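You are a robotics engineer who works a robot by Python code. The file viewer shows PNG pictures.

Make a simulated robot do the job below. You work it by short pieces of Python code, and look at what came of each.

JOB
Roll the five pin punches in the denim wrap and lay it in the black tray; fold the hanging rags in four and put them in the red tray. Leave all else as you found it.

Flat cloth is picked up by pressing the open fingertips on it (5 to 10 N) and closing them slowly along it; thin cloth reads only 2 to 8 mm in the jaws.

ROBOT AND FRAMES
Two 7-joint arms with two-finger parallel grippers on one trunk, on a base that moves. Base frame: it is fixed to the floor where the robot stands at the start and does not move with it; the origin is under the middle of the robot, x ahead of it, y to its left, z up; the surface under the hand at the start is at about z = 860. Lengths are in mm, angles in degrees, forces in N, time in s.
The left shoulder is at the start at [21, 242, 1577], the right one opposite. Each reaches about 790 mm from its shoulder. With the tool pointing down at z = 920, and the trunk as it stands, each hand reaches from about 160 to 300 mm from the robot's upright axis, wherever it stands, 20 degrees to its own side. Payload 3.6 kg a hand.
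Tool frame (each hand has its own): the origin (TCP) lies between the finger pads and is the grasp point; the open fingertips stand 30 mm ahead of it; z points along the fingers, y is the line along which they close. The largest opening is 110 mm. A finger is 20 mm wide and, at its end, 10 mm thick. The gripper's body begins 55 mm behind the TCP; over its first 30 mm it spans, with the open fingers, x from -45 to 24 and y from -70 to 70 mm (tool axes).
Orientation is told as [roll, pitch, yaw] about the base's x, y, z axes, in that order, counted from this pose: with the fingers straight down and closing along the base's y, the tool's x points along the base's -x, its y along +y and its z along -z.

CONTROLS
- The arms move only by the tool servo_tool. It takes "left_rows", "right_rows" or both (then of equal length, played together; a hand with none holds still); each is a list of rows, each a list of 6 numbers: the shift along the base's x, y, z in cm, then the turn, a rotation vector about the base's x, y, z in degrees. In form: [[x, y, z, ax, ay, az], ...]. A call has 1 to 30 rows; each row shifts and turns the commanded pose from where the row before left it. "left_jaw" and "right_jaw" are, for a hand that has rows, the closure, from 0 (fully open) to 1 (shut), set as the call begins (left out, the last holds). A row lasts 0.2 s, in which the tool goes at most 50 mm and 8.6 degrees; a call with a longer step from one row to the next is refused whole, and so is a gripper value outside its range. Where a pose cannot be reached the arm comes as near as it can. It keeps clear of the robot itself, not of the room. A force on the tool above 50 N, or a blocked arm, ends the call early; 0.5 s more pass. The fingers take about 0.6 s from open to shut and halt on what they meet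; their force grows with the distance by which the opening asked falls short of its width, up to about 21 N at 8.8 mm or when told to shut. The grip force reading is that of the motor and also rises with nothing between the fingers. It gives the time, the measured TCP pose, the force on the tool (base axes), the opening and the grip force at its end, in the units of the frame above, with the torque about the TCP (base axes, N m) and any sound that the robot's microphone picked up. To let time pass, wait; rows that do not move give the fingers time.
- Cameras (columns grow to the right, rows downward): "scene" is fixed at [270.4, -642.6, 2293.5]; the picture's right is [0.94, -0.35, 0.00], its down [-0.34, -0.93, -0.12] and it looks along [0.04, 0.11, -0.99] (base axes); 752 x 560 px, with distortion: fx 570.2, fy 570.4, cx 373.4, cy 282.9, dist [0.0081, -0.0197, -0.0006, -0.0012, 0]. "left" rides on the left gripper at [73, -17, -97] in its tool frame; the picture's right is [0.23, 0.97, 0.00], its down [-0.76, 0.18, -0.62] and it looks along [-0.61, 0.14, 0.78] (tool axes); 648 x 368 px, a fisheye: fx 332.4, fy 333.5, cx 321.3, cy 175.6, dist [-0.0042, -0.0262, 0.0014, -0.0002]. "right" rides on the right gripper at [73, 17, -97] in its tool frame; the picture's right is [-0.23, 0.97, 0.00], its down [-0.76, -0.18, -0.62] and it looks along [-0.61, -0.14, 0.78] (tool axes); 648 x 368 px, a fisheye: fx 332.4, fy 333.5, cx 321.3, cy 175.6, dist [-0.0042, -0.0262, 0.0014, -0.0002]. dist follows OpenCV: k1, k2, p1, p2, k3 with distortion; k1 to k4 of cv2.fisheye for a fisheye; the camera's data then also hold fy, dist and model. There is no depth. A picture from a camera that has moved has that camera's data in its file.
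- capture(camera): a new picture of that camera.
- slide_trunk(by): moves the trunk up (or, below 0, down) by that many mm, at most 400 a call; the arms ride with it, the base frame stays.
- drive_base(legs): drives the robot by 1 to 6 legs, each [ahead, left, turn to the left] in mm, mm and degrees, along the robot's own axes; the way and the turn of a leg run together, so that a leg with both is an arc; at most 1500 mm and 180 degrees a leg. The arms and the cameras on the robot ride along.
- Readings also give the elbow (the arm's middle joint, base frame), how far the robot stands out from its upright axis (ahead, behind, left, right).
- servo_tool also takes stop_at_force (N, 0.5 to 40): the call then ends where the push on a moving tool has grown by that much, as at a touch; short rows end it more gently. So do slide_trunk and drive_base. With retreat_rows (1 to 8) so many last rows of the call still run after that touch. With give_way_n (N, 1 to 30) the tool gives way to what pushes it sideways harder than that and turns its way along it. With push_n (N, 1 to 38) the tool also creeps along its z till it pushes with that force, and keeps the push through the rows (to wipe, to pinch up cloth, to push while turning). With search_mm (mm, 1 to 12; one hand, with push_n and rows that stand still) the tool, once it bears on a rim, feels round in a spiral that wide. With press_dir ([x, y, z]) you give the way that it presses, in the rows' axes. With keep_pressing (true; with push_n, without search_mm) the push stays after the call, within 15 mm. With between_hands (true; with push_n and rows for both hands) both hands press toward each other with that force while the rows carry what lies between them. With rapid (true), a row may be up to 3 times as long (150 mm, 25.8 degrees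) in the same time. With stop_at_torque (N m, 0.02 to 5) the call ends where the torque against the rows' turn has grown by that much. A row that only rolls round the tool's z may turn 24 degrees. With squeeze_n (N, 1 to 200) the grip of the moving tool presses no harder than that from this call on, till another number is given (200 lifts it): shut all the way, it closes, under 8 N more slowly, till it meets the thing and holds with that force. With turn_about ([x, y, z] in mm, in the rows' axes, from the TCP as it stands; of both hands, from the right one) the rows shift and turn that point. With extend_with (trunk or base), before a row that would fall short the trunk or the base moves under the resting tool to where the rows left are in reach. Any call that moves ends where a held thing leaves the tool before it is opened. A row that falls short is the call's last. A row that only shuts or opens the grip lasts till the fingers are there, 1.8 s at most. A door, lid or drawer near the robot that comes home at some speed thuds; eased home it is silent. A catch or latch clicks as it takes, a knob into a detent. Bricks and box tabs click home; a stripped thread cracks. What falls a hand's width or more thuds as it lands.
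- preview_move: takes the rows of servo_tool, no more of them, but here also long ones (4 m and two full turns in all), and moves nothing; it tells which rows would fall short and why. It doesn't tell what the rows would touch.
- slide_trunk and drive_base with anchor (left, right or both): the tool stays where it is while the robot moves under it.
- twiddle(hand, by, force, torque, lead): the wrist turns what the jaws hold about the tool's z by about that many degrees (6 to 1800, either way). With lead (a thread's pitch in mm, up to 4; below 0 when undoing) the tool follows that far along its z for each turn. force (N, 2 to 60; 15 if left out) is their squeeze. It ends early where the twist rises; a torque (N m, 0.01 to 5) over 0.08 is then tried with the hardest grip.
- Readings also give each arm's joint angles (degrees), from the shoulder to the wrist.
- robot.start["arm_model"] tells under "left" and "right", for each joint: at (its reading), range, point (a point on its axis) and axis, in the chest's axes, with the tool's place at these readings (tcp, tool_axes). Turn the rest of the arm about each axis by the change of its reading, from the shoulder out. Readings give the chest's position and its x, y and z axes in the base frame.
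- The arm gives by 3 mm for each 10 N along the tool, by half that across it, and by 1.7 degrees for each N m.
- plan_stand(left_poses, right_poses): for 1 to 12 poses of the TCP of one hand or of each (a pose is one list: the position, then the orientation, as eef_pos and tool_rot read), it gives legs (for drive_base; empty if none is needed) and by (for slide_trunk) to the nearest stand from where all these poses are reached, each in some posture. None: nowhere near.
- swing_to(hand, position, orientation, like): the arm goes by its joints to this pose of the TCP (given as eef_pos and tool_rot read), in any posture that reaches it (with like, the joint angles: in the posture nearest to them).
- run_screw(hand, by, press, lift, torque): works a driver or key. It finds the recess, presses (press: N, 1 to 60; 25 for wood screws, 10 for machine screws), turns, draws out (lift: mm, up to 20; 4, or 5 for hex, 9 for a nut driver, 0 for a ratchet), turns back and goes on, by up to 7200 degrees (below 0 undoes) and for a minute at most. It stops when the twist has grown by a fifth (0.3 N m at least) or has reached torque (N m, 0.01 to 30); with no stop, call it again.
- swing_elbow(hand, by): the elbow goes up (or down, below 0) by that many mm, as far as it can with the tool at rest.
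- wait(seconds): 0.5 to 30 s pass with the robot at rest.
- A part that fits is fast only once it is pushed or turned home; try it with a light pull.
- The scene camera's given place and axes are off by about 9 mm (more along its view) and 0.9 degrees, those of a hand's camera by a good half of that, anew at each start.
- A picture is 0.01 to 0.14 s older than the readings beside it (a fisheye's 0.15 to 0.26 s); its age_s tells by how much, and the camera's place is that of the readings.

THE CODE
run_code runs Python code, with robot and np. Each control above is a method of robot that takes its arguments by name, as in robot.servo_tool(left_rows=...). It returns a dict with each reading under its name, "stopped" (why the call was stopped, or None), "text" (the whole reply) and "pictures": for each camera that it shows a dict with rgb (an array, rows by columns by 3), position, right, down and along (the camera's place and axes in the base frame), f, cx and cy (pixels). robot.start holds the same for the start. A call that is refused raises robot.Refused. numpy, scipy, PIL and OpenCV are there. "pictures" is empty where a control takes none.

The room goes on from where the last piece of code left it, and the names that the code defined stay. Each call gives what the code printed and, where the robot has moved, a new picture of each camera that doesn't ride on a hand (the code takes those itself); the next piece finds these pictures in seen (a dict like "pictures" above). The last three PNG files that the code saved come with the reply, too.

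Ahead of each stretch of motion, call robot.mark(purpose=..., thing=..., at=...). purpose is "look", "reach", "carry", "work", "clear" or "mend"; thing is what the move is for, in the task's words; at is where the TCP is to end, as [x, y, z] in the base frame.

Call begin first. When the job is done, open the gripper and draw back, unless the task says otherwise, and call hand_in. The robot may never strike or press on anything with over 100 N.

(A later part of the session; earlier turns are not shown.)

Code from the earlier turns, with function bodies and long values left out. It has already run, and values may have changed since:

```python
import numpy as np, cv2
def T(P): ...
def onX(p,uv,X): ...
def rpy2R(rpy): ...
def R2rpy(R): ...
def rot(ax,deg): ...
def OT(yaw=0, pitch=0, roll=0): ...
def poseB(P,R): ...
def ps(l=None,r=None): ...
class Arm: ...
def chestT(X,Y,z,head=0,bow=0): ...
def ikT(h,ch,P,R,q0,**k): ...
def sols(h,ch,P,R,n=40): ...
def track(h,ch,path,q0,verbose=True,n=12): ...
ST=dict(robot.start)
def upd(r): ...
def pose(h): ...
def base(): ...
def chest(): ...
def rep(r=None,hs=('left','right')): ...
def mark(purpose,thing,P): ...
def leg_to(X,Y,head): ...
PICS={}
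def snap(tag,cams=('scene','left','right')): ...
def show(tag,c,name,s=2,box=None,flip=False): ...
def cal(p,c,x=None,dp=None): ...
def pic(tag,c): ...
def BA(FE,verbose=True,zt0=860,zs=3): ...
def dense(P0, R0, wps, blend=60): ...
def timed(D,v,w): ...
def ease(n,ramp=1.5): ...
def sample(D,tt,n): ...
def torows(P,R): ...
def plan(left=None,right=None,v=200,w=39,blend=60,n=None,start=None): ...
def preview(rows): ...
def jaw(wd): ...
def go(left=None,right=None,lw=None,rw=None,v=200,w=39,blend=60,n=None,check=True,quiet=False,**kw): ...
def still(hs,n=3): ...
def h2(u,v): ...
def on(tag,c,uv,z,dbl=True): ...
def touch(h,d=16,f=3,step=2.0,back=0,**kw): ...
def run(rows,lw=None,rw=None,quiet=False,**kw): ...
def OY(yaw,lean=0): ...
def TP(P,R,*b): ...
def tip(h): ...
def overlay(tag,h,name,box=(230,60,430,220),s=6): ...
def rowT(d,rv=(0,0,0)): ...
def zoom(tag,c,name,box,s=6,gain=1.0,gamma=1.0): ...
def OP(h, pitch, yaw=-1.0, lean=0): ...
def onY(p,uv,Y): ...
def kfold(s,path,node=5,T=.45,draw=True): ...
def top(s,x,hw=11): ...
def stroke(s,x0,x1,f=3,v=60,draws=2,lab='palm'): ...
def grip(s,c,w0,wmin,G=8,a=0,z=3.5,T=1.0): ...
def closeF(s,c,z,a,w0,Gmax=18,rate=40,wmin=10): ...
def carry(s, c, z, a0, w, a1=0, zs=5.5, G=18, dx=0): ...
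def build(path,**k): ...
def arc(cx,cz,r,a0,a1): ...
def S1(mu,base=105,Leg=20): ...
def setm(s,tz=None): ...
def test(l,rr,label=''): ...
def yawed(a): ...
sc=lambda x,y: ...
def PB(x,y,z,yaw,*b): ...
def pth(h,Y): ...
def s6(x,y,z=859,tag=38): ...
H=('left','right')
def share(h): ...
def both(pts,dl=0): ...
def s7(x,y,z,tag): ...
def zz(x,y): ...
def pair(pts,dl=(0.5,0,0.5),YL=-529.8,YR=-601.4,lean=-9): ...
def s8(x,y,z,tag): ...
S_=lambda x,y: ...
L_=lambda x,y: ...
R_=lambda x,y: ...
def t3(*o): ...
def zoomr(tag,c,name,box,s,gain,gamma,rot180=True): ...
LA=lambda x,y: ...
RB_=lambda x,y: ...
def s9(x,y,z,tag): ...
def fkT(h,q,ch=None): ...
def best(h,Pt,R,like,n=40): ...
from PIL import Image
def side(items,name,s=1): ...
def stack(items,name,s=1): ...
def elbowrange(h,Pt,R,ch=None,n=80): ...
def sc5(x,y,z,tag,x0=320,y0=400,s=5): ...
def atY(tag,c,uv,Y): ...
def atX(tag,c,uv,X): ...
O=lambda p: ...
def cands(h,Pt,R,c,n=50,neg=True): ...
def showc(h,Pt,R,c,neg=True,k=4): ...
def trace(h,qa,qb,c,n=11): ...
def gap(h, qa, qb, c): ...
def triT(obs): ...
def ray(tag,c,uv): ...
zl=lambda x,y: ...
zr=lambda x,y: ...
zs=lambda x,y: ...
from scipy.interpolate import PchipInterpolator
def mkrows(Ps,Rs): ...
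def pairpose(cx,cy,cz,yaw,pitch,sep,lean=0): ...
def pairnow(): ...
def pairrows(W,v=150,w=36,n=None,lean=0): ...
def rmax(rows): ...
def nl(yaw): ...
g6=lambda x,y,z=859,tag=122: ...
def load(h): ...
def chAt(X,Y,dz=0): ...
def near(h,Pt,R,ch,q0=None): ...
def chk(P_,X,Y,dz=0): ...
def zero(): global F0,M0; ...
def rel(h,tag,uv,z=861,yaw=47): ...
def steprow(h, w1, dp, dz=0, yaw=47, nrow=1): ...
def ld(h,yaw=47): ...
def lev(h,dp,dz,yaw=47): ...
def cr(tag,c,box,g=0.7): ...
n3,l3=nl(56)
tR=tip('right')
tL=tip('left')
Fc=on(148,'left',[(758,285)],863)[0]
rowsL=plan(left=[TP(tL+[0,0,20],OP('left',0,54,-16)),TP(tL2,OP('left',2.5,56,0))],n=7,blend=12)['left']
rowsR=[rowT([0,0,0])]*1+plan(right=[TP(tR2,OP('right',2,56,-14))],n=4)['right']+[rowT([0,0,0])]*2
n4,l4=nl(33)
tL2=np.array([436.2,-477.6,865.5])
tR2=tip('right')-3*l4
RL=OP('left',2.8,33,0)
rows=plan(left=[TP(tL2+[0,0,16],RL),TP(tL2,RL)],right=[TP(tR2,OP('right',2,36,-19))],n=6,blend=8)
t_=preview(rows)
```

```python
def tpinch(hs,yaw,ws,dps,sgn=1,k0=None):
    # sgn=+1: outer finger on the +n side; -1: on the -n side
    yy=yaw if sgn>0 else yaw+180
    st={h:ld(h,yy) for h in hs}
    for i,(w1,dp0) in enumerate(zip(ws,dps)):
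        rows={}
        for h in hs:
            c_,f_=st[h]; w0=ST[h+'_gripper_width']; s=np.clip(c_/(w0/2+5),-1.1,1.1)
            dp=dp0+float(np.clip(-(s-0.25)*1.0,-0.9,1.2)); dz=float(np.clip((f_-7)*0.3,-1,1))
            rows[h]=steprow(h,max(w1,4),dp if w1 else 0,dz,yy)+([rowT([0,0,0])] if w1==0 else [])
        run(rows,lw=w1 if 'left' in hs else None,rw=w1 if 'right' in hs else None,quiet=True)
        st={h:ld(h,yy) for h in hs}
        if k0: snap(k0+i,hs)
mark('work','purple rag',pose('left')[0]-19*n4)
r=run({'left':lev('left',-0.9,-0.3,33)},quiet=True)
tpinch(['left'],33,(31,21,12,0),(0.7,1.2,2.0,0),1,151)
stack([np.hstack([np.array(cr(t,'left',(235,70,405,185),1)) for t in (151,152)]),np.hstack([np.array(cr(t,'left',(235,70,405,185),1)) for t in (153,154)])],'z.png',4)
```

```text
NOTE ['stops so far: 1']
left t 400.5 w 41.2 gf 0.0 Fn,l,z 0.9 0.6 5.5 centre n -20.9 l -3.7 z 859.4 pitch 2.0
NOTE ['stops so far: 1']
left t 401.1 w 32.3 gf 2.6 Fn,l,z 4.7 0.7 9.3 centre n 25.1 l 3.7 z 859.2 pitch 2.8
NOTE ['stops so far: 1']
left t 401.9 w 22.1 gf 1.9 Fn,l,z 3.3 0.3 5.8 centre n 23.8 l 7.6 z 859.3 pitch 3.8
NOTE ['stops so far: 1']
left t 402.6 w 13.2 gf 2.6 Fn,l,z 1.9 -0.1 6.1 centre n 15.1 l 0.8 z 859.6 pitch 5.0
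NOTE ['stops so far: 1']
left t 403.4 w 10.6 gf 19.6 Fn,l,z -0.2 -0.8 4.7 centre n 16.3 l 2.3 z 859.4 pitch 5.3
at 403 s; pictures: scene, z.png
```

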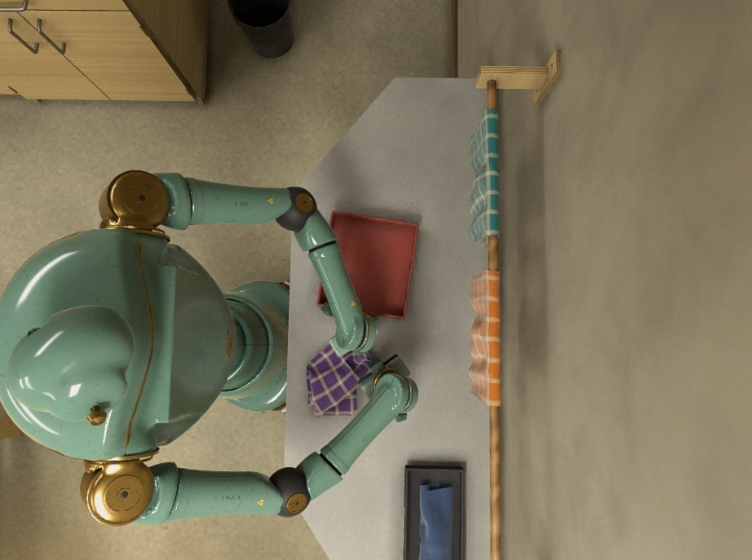

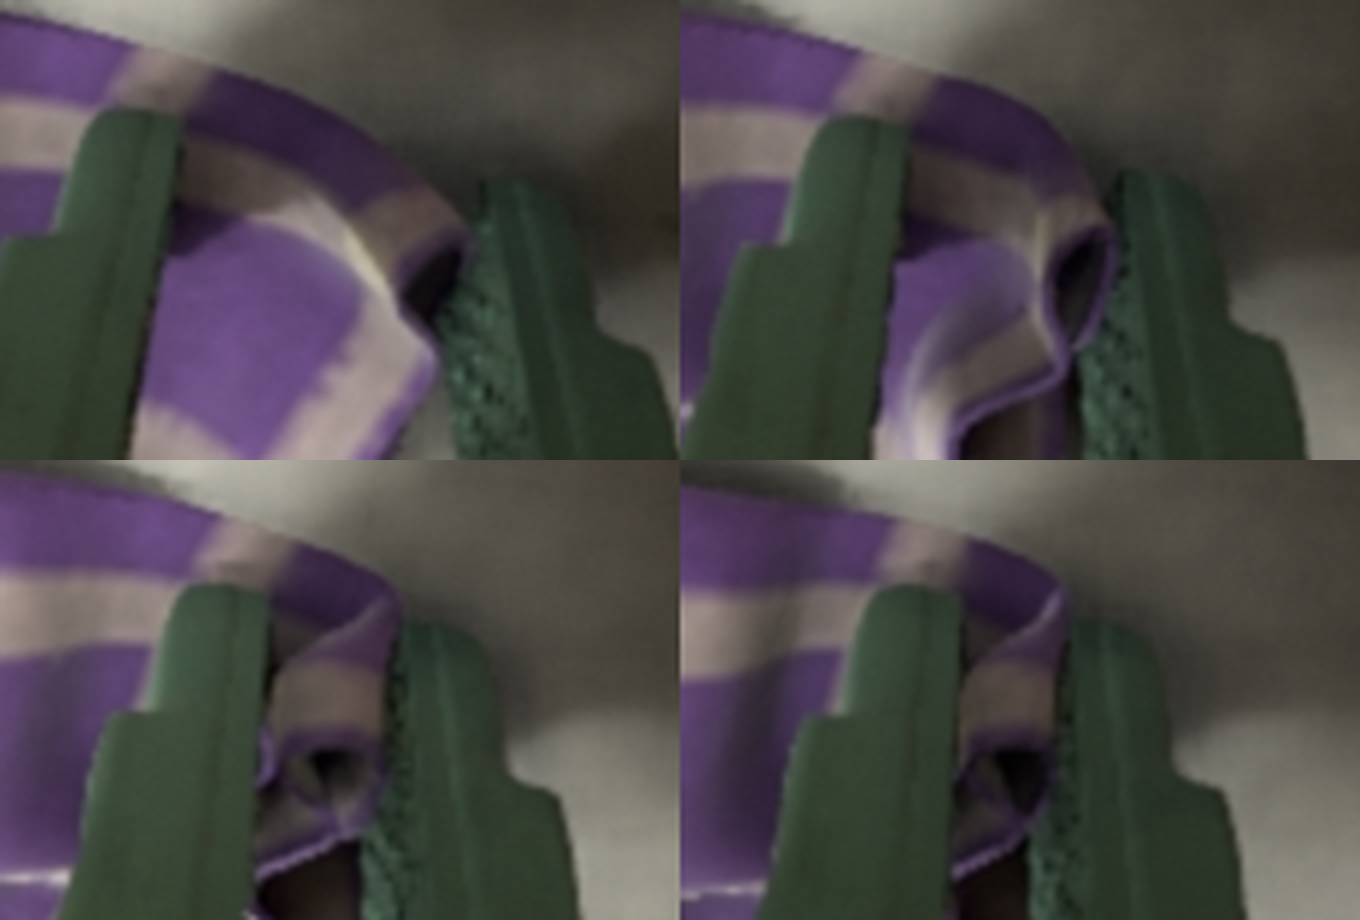

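```python
p=pairnow(); print(p)
W=[(p[0]-6,p[1]-6,900,p[3],0,p[5]),(430,-538,980,36,-10,p[5]),(445,-535,1090,20,-22,p[5]),(490,-525,1185,0,-30,p[5]),(520,-520,1215,-8,-33,p[5])]
rows=pairrows(W,v=150,w=30,lean=-11)
print(len(rows['left']),rmax(rows)); t_=preview(rows); print(t_)
def chk(P_,X,Y,dz=0,lean=0):
    pp=pairpose(*P_,lean=lean)
    for h in H: print('  ',h,near(h,pp[h][0]+30*pp[h][1][:,2],pp[h][1],chAt(X,Y,dz)))
for P_ in [(600,-325,1175,-8,-35,90),(330,-287,990,-8,0,90),(520,-314,868,-8,0,90)]:
    print(P_); chk(P_,20,-300,0,-11)
```

```text
[ 447.5 -520.   864.5   43.     2.5   85. ]
15 {'left': (15, 30, np.float64(5.6)), 'right': (15, 29, np.float64(5.6))}
every row is in reach
(600, -325, 1175, -8, -35, 90)
   left ([82, 20, -68, 92, 85, -96, -6], np.float64(0.0), np.float64(0.0), [362.0, 24.0, 1267.0])
   right ([86, 27, -74, 101, 86, -103, 17], np.float64(0.0), np.float64(0.0), [354.0, -653.0, 1286.0])
(330, -287, 990, -8, 0, 90)
   left ([65, 32, -83, 124, 100, -103, 24], np.float64(0.1), np.float64(0.0), [311.0, 86.0, 1185.0])
   right ([68, 29, -88, 127, 95, -101, 46], np.float64(0.0), np.float64(0.0), [325.0, -662.0, 1193.0])
(520, -314, 868, -8, 0, 90)
   left ([60, 9, -76, 59, 92, -87, -26], np.float64(0.0), np.float64(0.0), [328.0, -33.0, 1149.0])
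   right ([60, 19, -79, 72, 89, -83, -6], np.float64(0.0), np.float64(0.0), [321.0, -611.0, 1150.0])
at 403 s; pictures: scene
```

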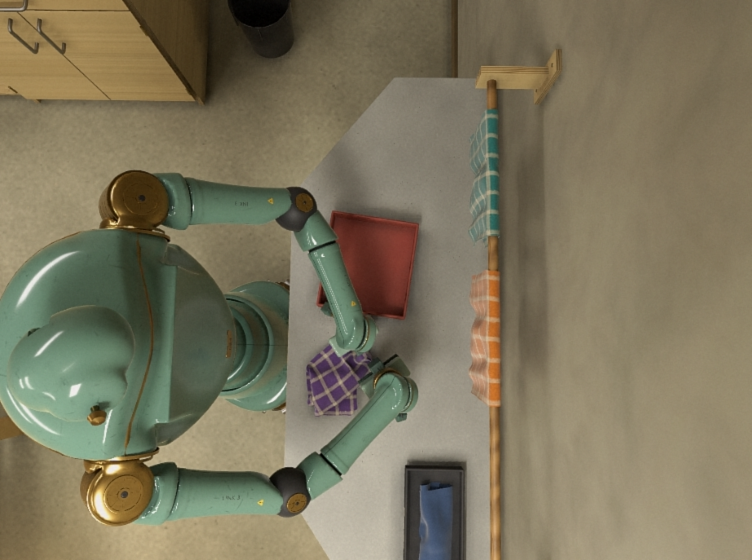

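```python
mark('carry','purple rag',(505,-518,1240))
r=run(rows,lw=0,rw=0)
snap(155)
stack([pic(155,'left')['rgb'],pic(155,'right')['rgb']],'h.png',2)
zoom(155,'scene','z.png',(290,280,500,430),5); print(pairnow())
```

```text
NOTE ['stops so far: 1']
left: P[ 509.6 -469.8 1236.8] z[0.51, -0.26, -0.82] y[0.83, -0.11, 0.55] w=10.6 gf=19.9 F[-0.7 -0.2 -0.3] q[85, 24, -65, 108, 97, -110, 11] el[346, -161, 1282]
right: P[ 498.  -565.9 1240.1] z[0.56, 0.12, -0.82] y[-0.83, 0.12, -0.55] w=4.0 gf=21.3 F[ 0.3  0.6 -0.6] q[96, 28, -78, 112, 100, -110, 32] el[341, -866, 1334]
t 407.4 base [   8.1 -507.1    0.2] chest [  32.2 -504.6 1314.9]
[ 519.8 -520.1 1213.8   -6.8  -33.2   85.4]
at 408 s; pictures: scene, h.png, z.png
```

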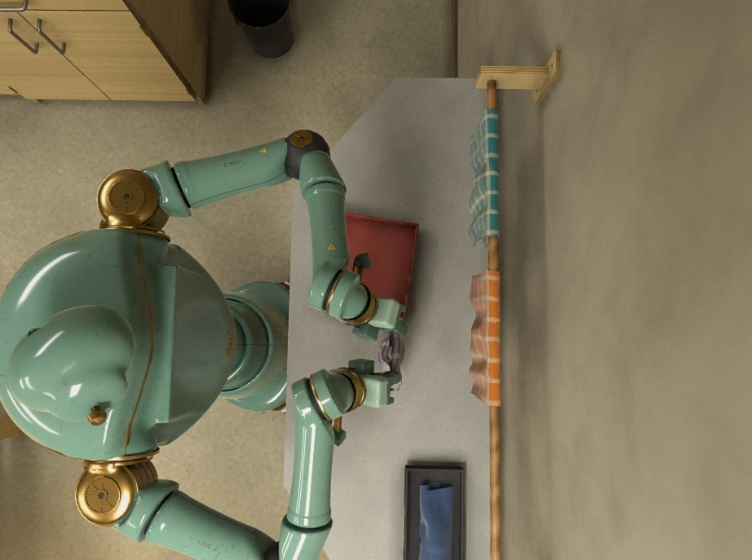

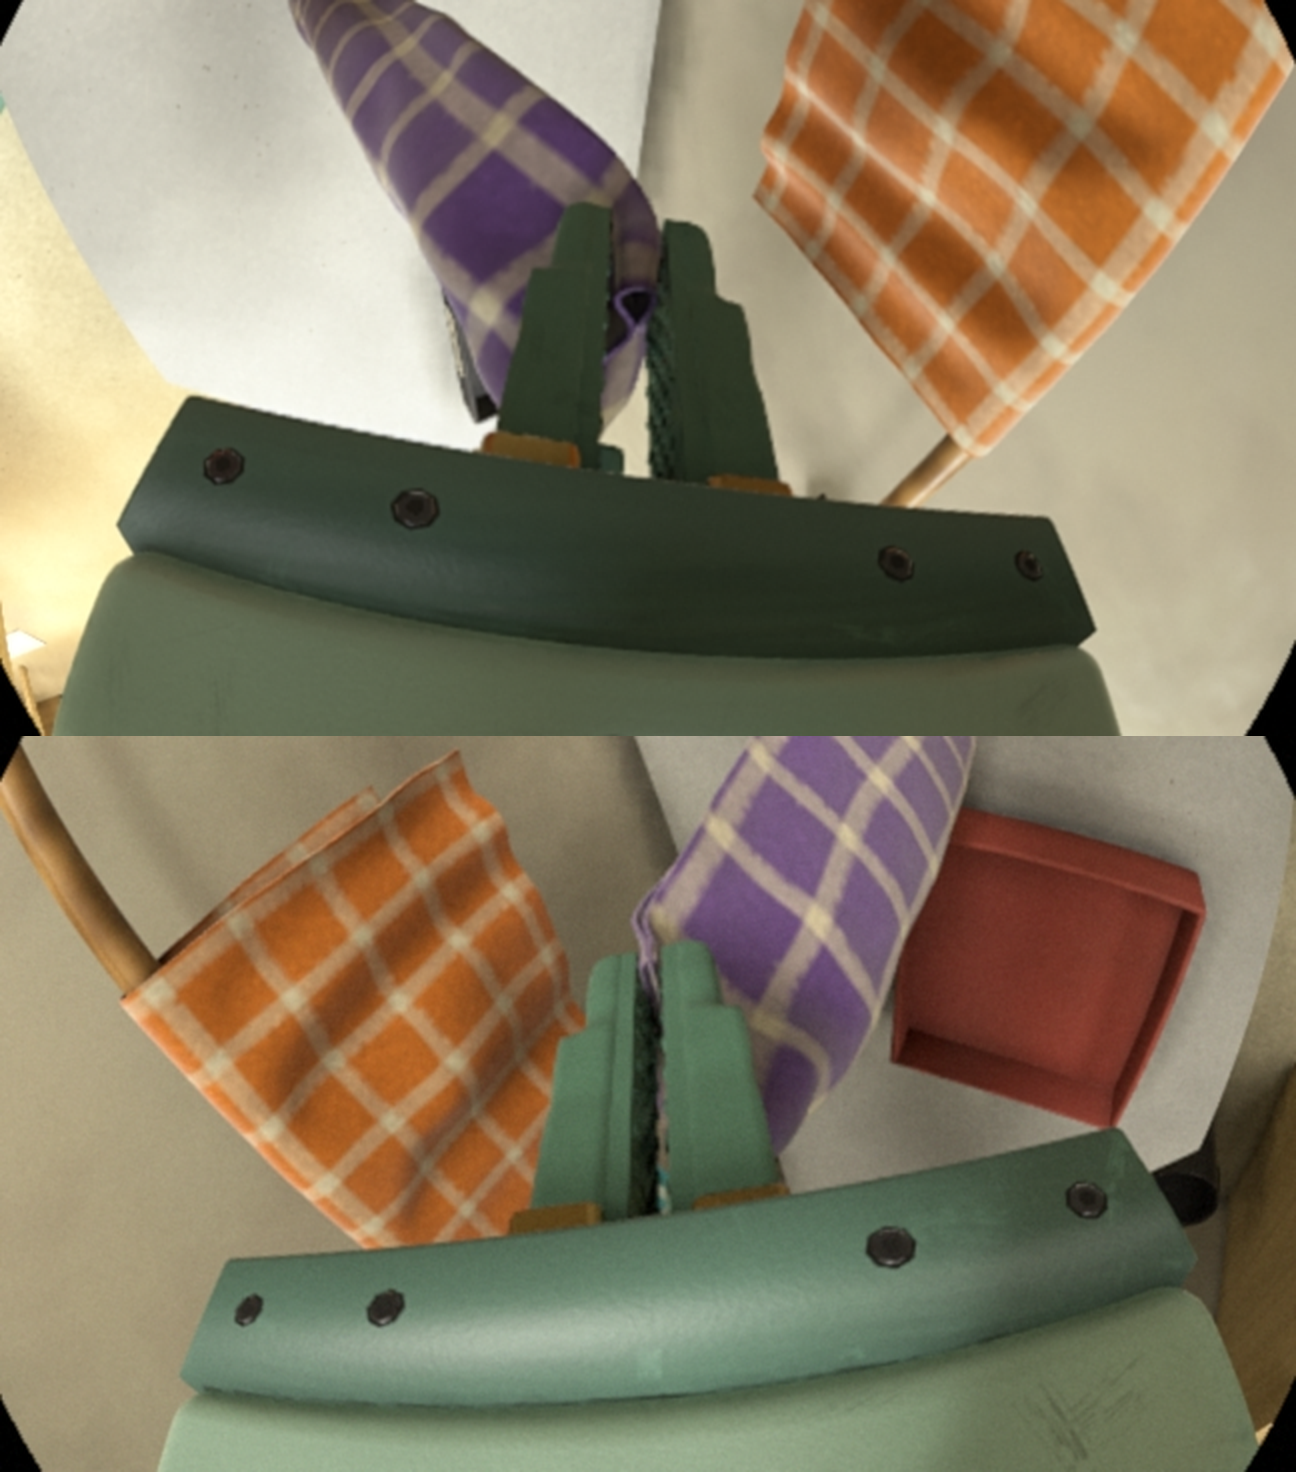

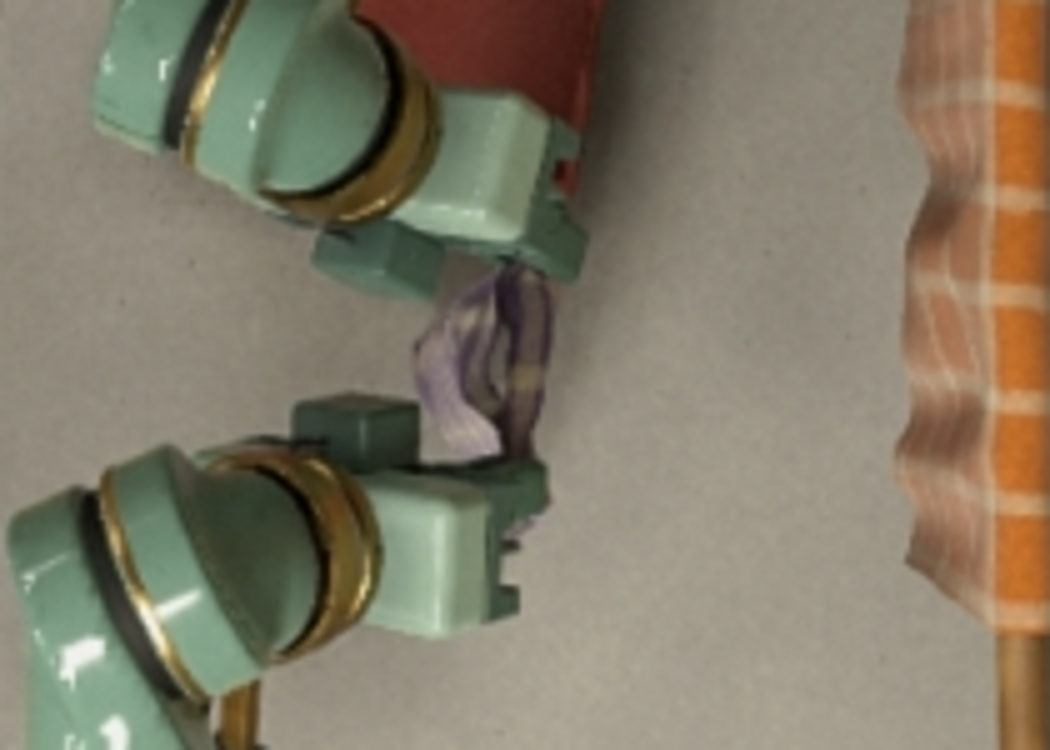

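```python
def chain(path,Lh,c=18,mu=0.5,floor=4,N=24,v=110,pitch=None,dt=0.0005,snaps=14,rimh=48):
    path=np.array(path,float); seg=np.linalg.norm(np.diff(path,axis=0),axis=1); tt=np.r_[0,np.cumsum(seg)]/v
    f=PchipInterpolator(tt,path,axis=0); h=Lh/(N-1); g=9810.; Bm=g*c**3
    x=np.c_[np.full(N,path[0,0]),path[0,1]-h*np.arange(N)]; vel=np.zeros_like(x); out=[]; steps=int((tt[-1]+0.5)/dt)
    ev=[np.arange(0,N-1,2),np.arange(1,N-1,2)]
    for k in range(steps):
        a=np.zeros_like(x); a[:,1]=-g
        d2=x[2:]-2*x[1:-1]+x[:-2]; fb=Bm*d2/h**4; a[2:]-=fb; a[1:-1]+=2*fb; a[:-2]-=fb
        vel=(vel+a*dt)*(1-3*dt); p=x+vel*dt; p[0]=f(min(k*dt,tt[-1]))
        for it in range(3):
            for e in ev:
                d=p[e+1]-p[e]; L_=np.linalg.norm(d,axis=1,keepdims=True); cc=d*(1-h/L_)*0.5; w0=np.ones((len(e),1)); w1=w0.copy()
                if e[0]==0: w0[0]=0; w1[0]=2
                p[e]+=cc*w0; p[e+1]-=cc*w1
        fl=np.where(abs(p[:,0])<104,floor,0)+2; pen=np.maximum(fl-p[:,1],0); pen[0]=0; p[:,1]+=pen
        dx=p[:,0]-x[:,0]; p[:,0]-=np.clip(dx,-mu*pen,mu*pen)
        for sx in (-105,105):
            q=np.c_[np.full(N,sx),np.clip(p[:,1],0,rimh-8)]; d=p-q; L_=np.linalg.norm(d,axis=1)+1e-9; pen=np.maximum(9-L_,0); pen[0]=0
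            nrm=d/L_[:,None]; p+=nrm*pen[:,None]; tg=np.c_[-nrm[:,1],nrm[:,0]]; sl=((p-x)*tg).sum(1); p-=tg*np.clip(sl,-mu*pen,mu*pen)[:,None]
        vel=(p-x)/dt; x=p
        if k%(steps//snaps)==0: out.append(x.copy())
    out.append(x.copy()); return out
from PIL import ImageDraw
def drawch(outs,name):
    ims=[]
    for out in outs:
        im=Image.new('RGB',(700,680),'white'); D=ImageDraw.Draw(im); q=lambda s,z:(350+2*s,670-2*z)
        D.line([q(-170,0),q(170,0)],fill='black')
        for sx in (-105,105): D.line([q(sx,0),q(sx,48)],fill='red',width=12)
        for i,x in enumerate(out):
            u=i/(len(out)-1); D.line([q(*p) for p in x],fill=(int(200*(1-u)),int(160*(1-u)),int(255*u)),width=4 if i==len(out)-1 else 2)
        ims.append(im)
    side(ims,name,0.9)
pathA=[(135,308),(70,292),(0,245),(-70,185),(-118,140),(-110,128),(-60,125),(0,95),(38,50),(50,16)]
import time; t0=time.time()
outs=[chain(pathA,297,c=c_,mu=m_) for c_,m_ in ((14,0.4),(24,0.7))]
drawch(outs,'z.png'); print(time.time()-t0,[ (o[-1][-1].round(0),o[-1][:,0].min().round(0)) for o in outs])
```

```text
6.268028736114502 [(array([49.,  6.]), np.float64(-67.0)), (array([129.,   6.]), np.float64(-36.0))]
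at 408 s; pictures: z.png
```

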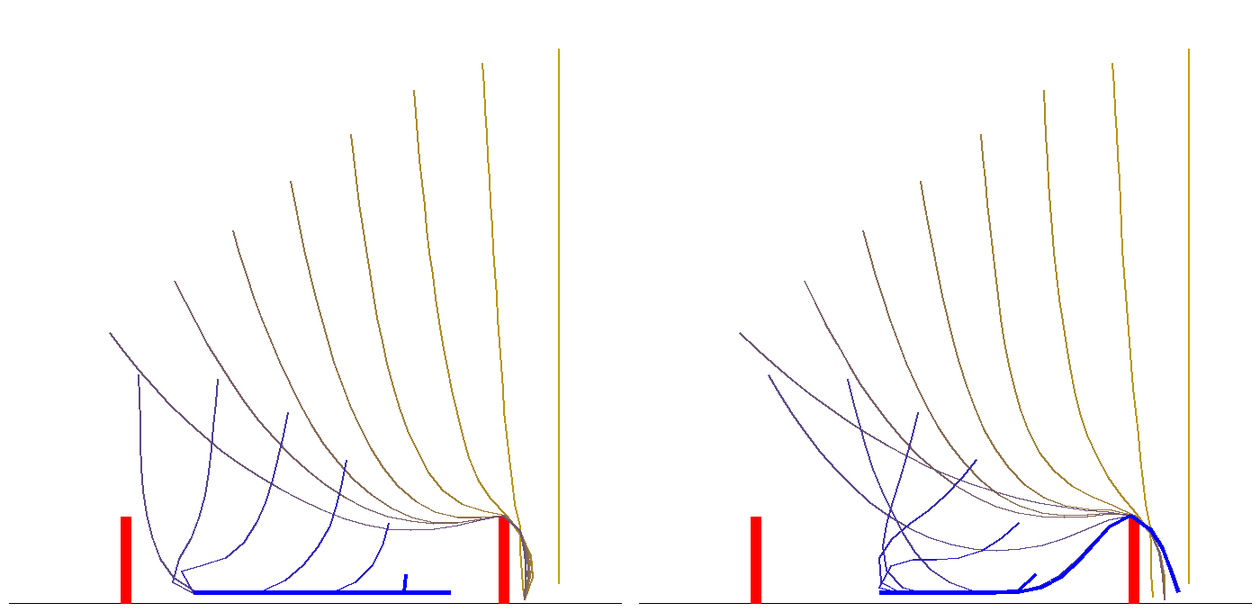

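```python
pathB=[(135,312),(75,275),(15,205),(-40,140),(-95,108),(-135,104),(-120,112),(-60,118),(0,92),(38,50),(50,16)]
outs=[chain(pathB,297,c=c_,mu=m_,dt=0.0003) for c_,m_ in ((14,0.4),(24,0.7))]
drawch(outs,'z.png'); print([ (o[-1][-1].round(0),o[-1][:,0].min().round(0)) for o in outs])
P=on(155,'right',[(963,808-736),(1200,878-736),(1113,1128-736),(892,1058-736)],858); print(P)
P=on(155,'right',[(935,872-736),(1205,912-736),(1113,1128-736),(892,1058-736)],906); print(P)
print(triT([(155,'right',(460,752-736)),(155,'left',(753,197))]))
```

```text
[(array([51.,  6.]), np.float64(-66.0)), (array([135.,  15.]), np.float64(-39.0))]
[[ 515.9 -433.9  858. ]
 [ 332.5 -403.1  858. ]
 [ 363.3 -119.   858. ]
 [ 601.8 -158.3  858. ]]
[[ 531.2 -406.7  906. ]
 [ 335.9 -405.5  906. ]
 [ 370.6 -176.4  906. ]
 [ 583.2 -211.5  906. ]]
(array([ 669.7, -599.1, 1113.1]), [0.3, 0.3])
at 408 s; pictures: z.png
```

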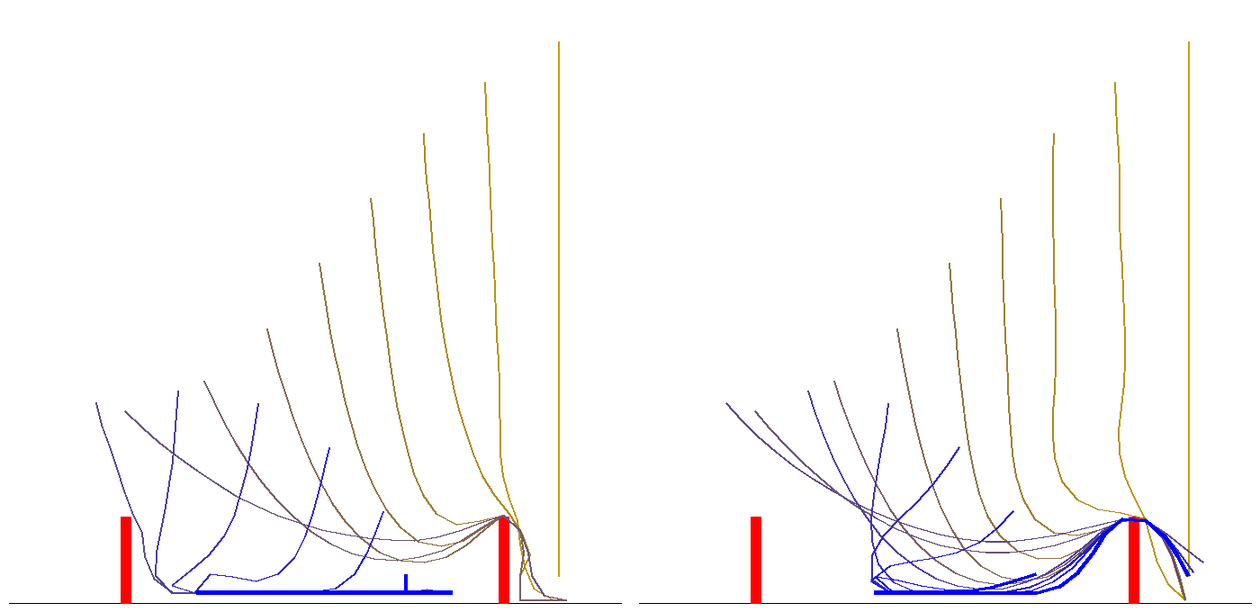

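```python
def mk(z0): return [(135,z0),(85,z0-5),(45,z0-45),(10,205),(-40,150),(-90,116),(-122,108),(-108,115),(-55,120),(0,92),(38,50),(50,16)]
outs=[chain(mk(z0),297,c=c_,mu=m_,dt=0.0003,v=90) for z0,c_,m_ in ((320,14,0.4),(320,22,0.6),(332,18,0.5))]
drawch(outs,'z.png')
for o in outs:
    x=o[-1]; print(x[-4:].round(0).tolist(),x[:,0].min().round(0),np.linalg.norm(np.diff(x,axis=0),axis=1).sum().round(0))
```

```text
[[92.0, 6.0], [79.0, 6.0], [66.0, 6.0], [53.0, 6.0]] -50.0 294.0
[[114.0, 42.0], [120.0, 30.0], [124.0, 18.0], [127.0, 6.0]] -37.0 297.0
[[113.0, 43.0], [119.0, 31.0], [121.0, 19.0], [123.0, 6.0]] -38.0 297.0
at 408 s; pictures: z.png
```

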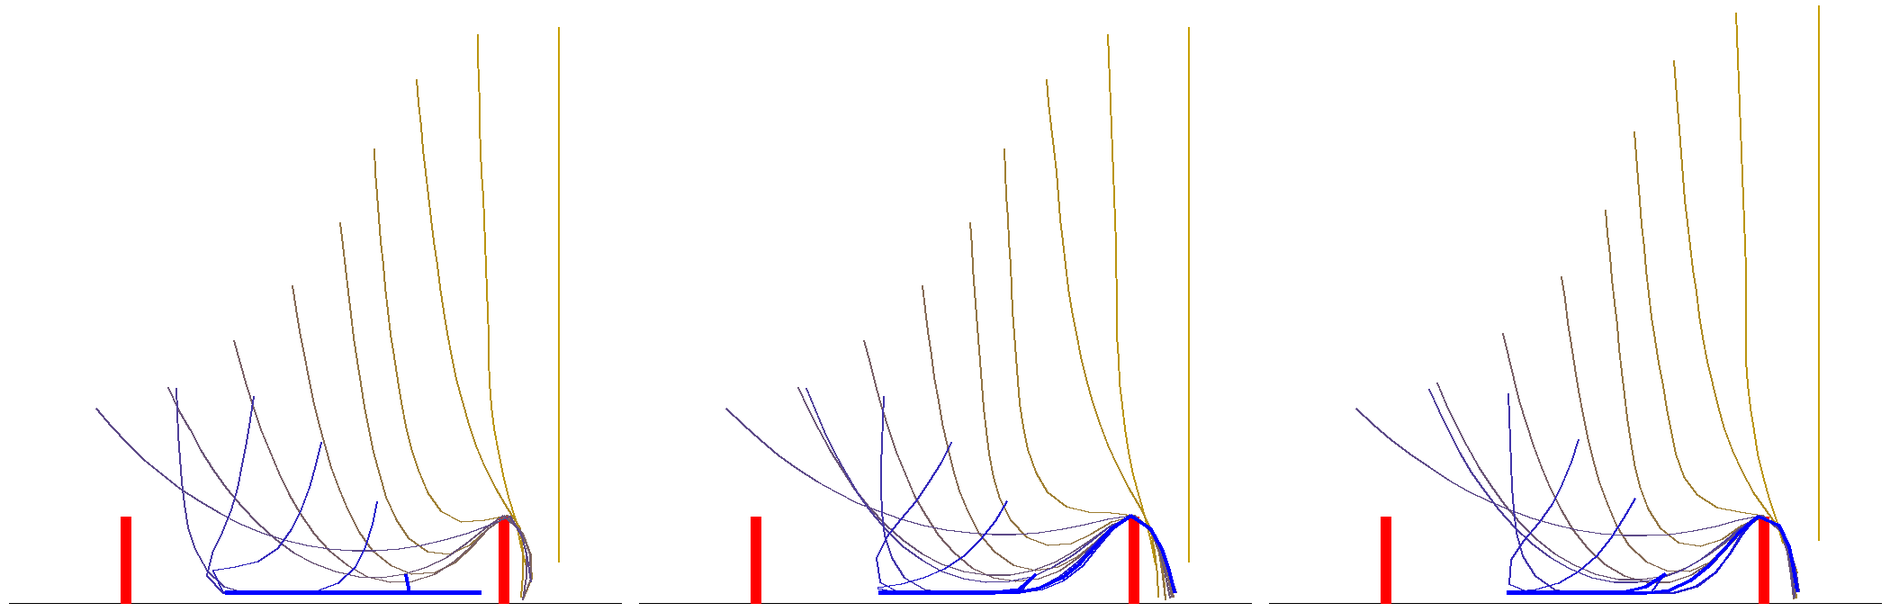

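```python
zoom(122,'scene','z.png',(290,310,470,490),6)
P=np.array([sc5(x,y,862,128,270,290) for x,y in [(522,373),(510,373),(455,430),(400,490),(342,547)]]); print(P,np.linalg.norm(np.diff(P,axis=0),axis=1))
P=on(129,'right',[(578,900-736),(600,900-736),(740,872-736),(882,855-736)],861); print(np.linalg.norm(np.diff(P,axis=0),axis=1))
P=on(127,'right',[(638,830-736),(575,818-736),(412,785-736),(630,862-736)],860); print(np.linalg.norm(P-P[0],axis=1))
show_=[pic(121,c)['rgb'] for c in H if (121,c) in PICS]; stack(show_,'h2.png',2)
```

```text
[[ 473.9 -550.   862. ]
 [ 468.  -550.1  862. ]
 [ 441.1 -578.4  862. ]
 [ 414.3 -608.1  862. ]
 [ 386.2 -636.2  862. ]] [ 6.  39.1 39.9 39.8]
[ 6.  38.9 40.9]
[ 0.  13.6 52.1  7.6]
at 408 s; pictures: z.png, h2.png
```

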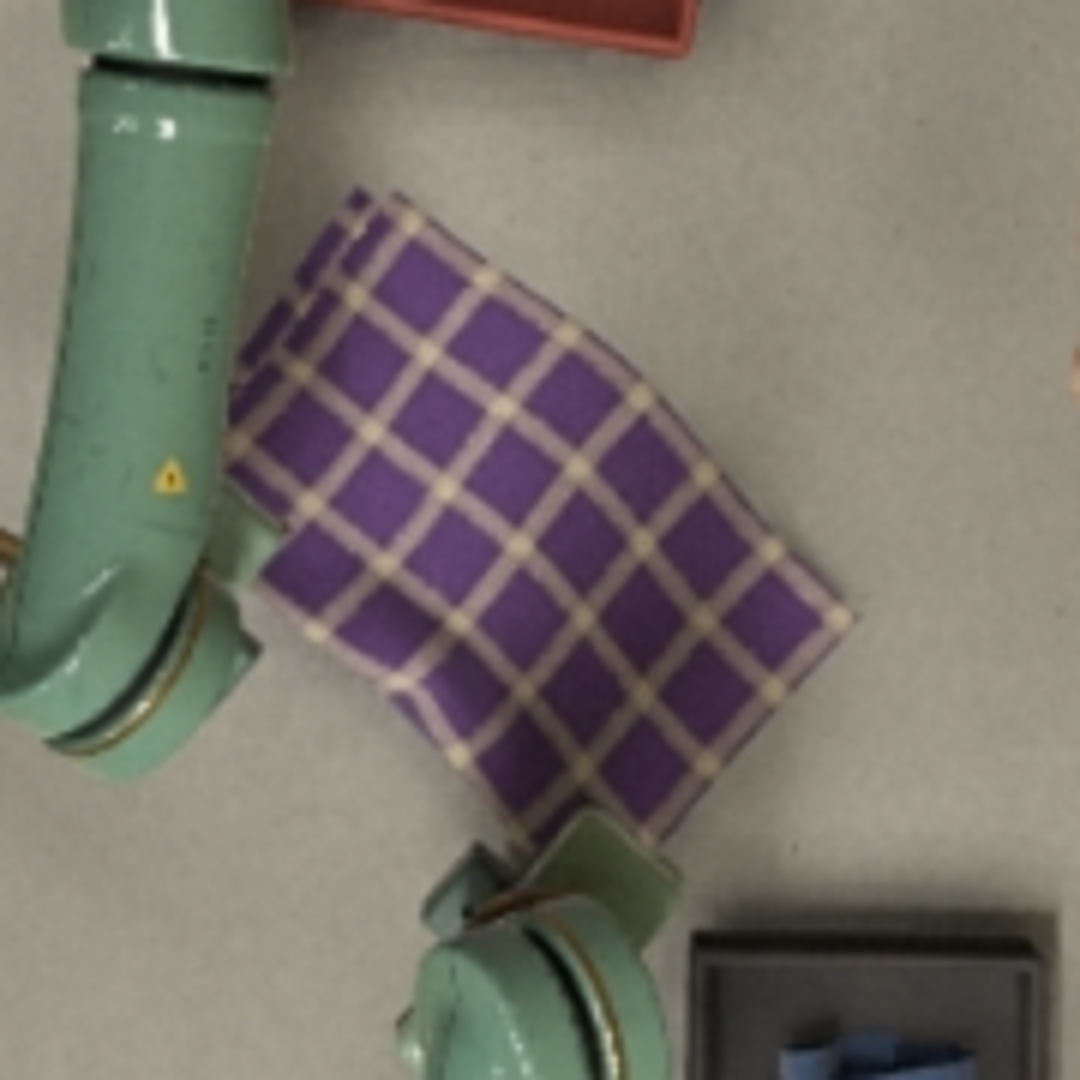

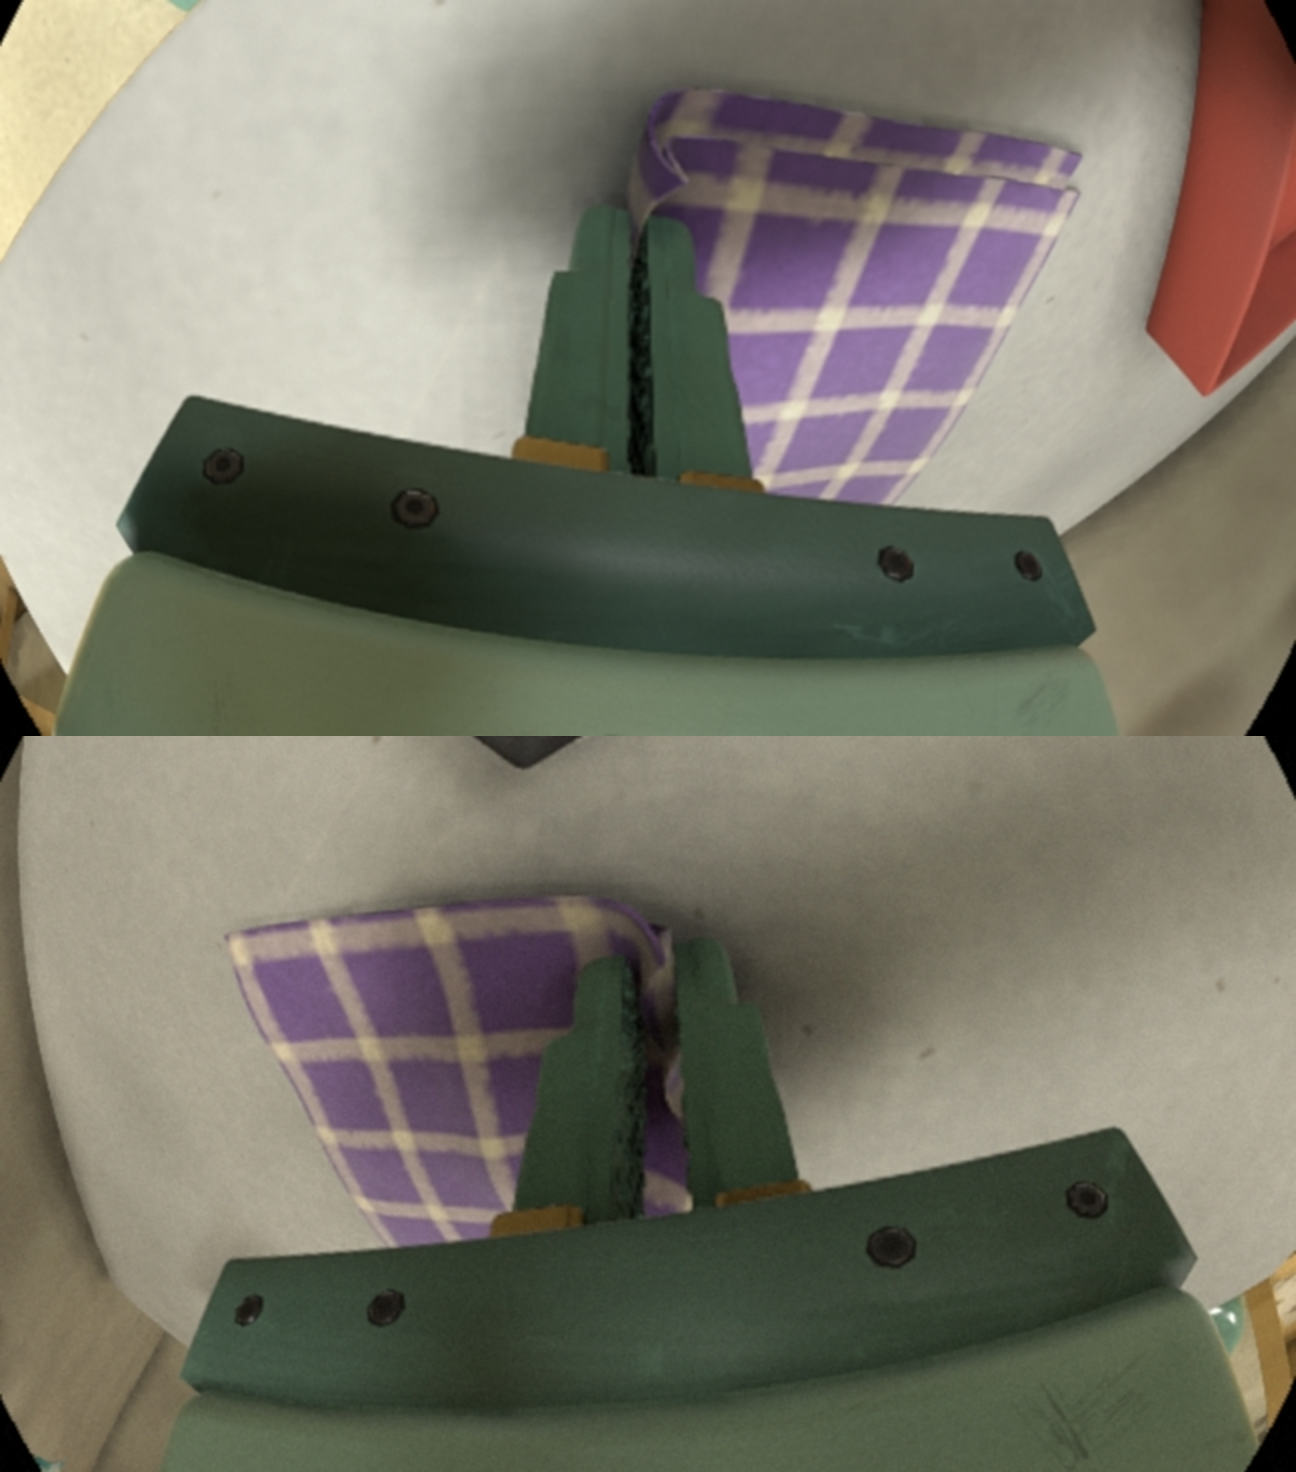

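```python
pth_=[(84,296),(70,287),(30,281),(-10,254),(-60,207),(-98,160),(-106,135),(-90,127),(-50,122),(0,92),(36,52),(50,22)]
outs=[chain(pth_,Lh,c=c_,mu=m_,dt=0.0003,v=90) for Lh,c_,m_ in ((284,14,0.4),(292,22,0.7),(300,18,0.5))]
drawch(outs,'z.png')
for o in outs:
    x=o[-1]; print(x[-2:].round(0).tolist(),x[:,0].min().round(0),np.linalg.norm(np.diff(x,axis=0),axis=1).sum().round(0))
```

```text
[[53.0, 6.0], [66.0, 6.0]] -83.0 284.0
[[58.0, 6.0], [71.0, 6.0]] -81.0 292.0
[[69.0, 6.0], [56.0, 6.0]] -74.0 300.0
at 408 s; pictures: z.png
```

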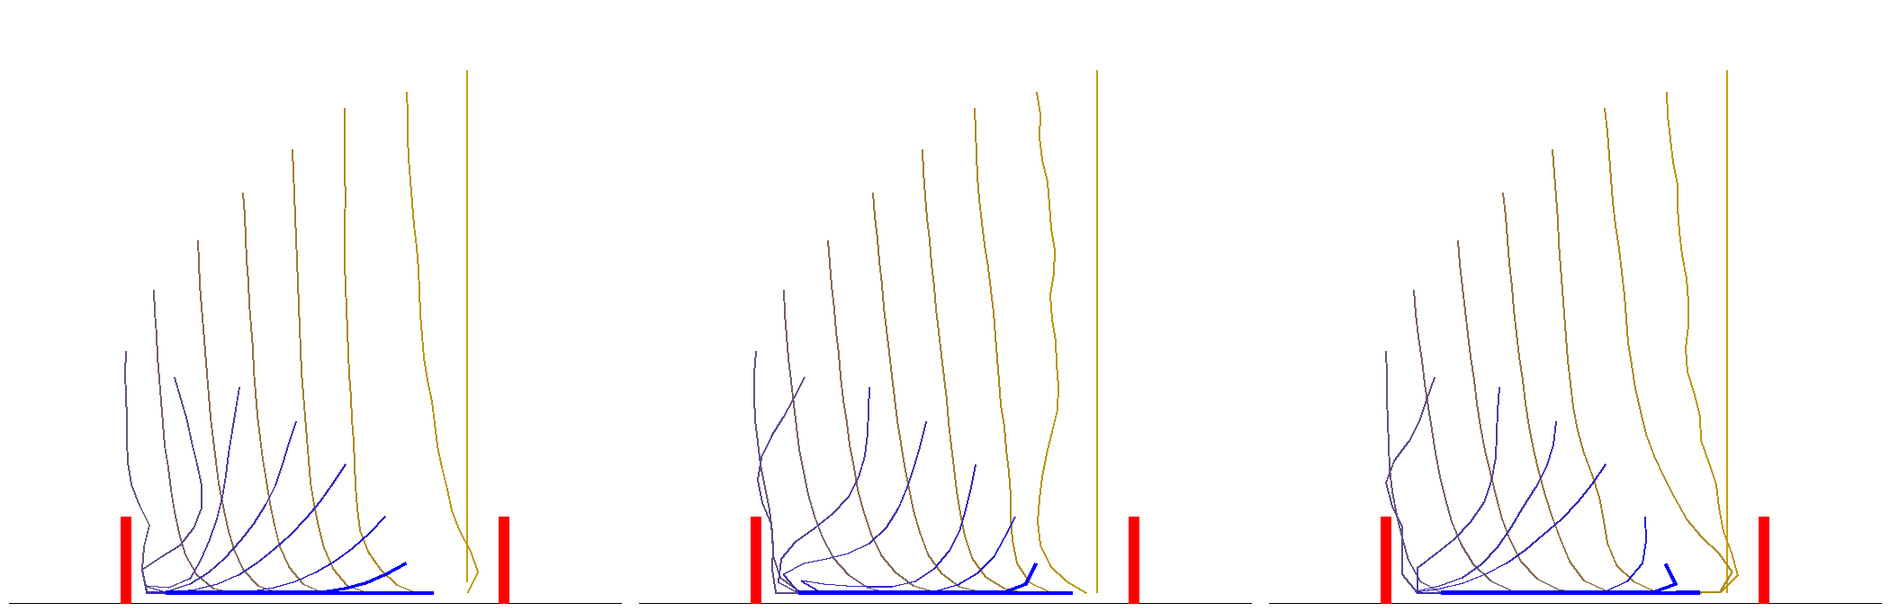

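```python
TC=np.array([457.,-306.,858.]); nT,lT=nl(-7.5)
def tp(s,h,pitch,sep,l=0,yaw=-7.5): return tuple(TC+s*nT+l*lT+[0,0,h])+(yaw,pitch,sep)
b=base(); p=pairnow(); tgt=tp(88,356,-33,86); print(tgt)
mark('carry','purple rag',np.array(tgt[:3])+[-16,0,25])
r=upd(robot.drive_base(legs=[leg_to(b[0]+tgt[0]-p[0],b[1]+tgt[1]-p[1],0)])); rep(r)
snap(156); print(pairnow())
stack([pic(156,'left')['rgb'],pic(156,'right')['rgb']],'h.png',2)
zoom(156,'scene','z.png',(300,190,510,340),6,gamma=0.8)
```

```text
(np.float64(544.2471478008953), np.float64(-317.48630491536454), np.float64(1214.0), -7.5, -33, 86)
left: P[ 535.1 -272.1 1236.3] z[0.5, -0.26, -0.82] y[0.83, -0.12, 0.55] w=10.6 gf=19.6 F[-0.4 -0.3 -0.3] q[85, 24, -65, 107, 97, -110, 11] el[372, 38, 1283]
right: P[ 523.2 -367.6 1239.4] z[0.56, 0.11, -0.82] y[-0.83, 0.12, -0.55] w=4.0 gf=21.4 F[ 0.4  0.7 -0.3] q[96, 28, -78, 112, 100, -110, 32] el[364, -667, 1334]
t 410.0 base [  38.4 -301.9   -0.5] chest [  57.2 -304.5 1314.7]
[ 545.1 -322.1 1213.2   -7.   -33.1   84.9]
at 410 s; pictures: scene, h.png, z.png
```

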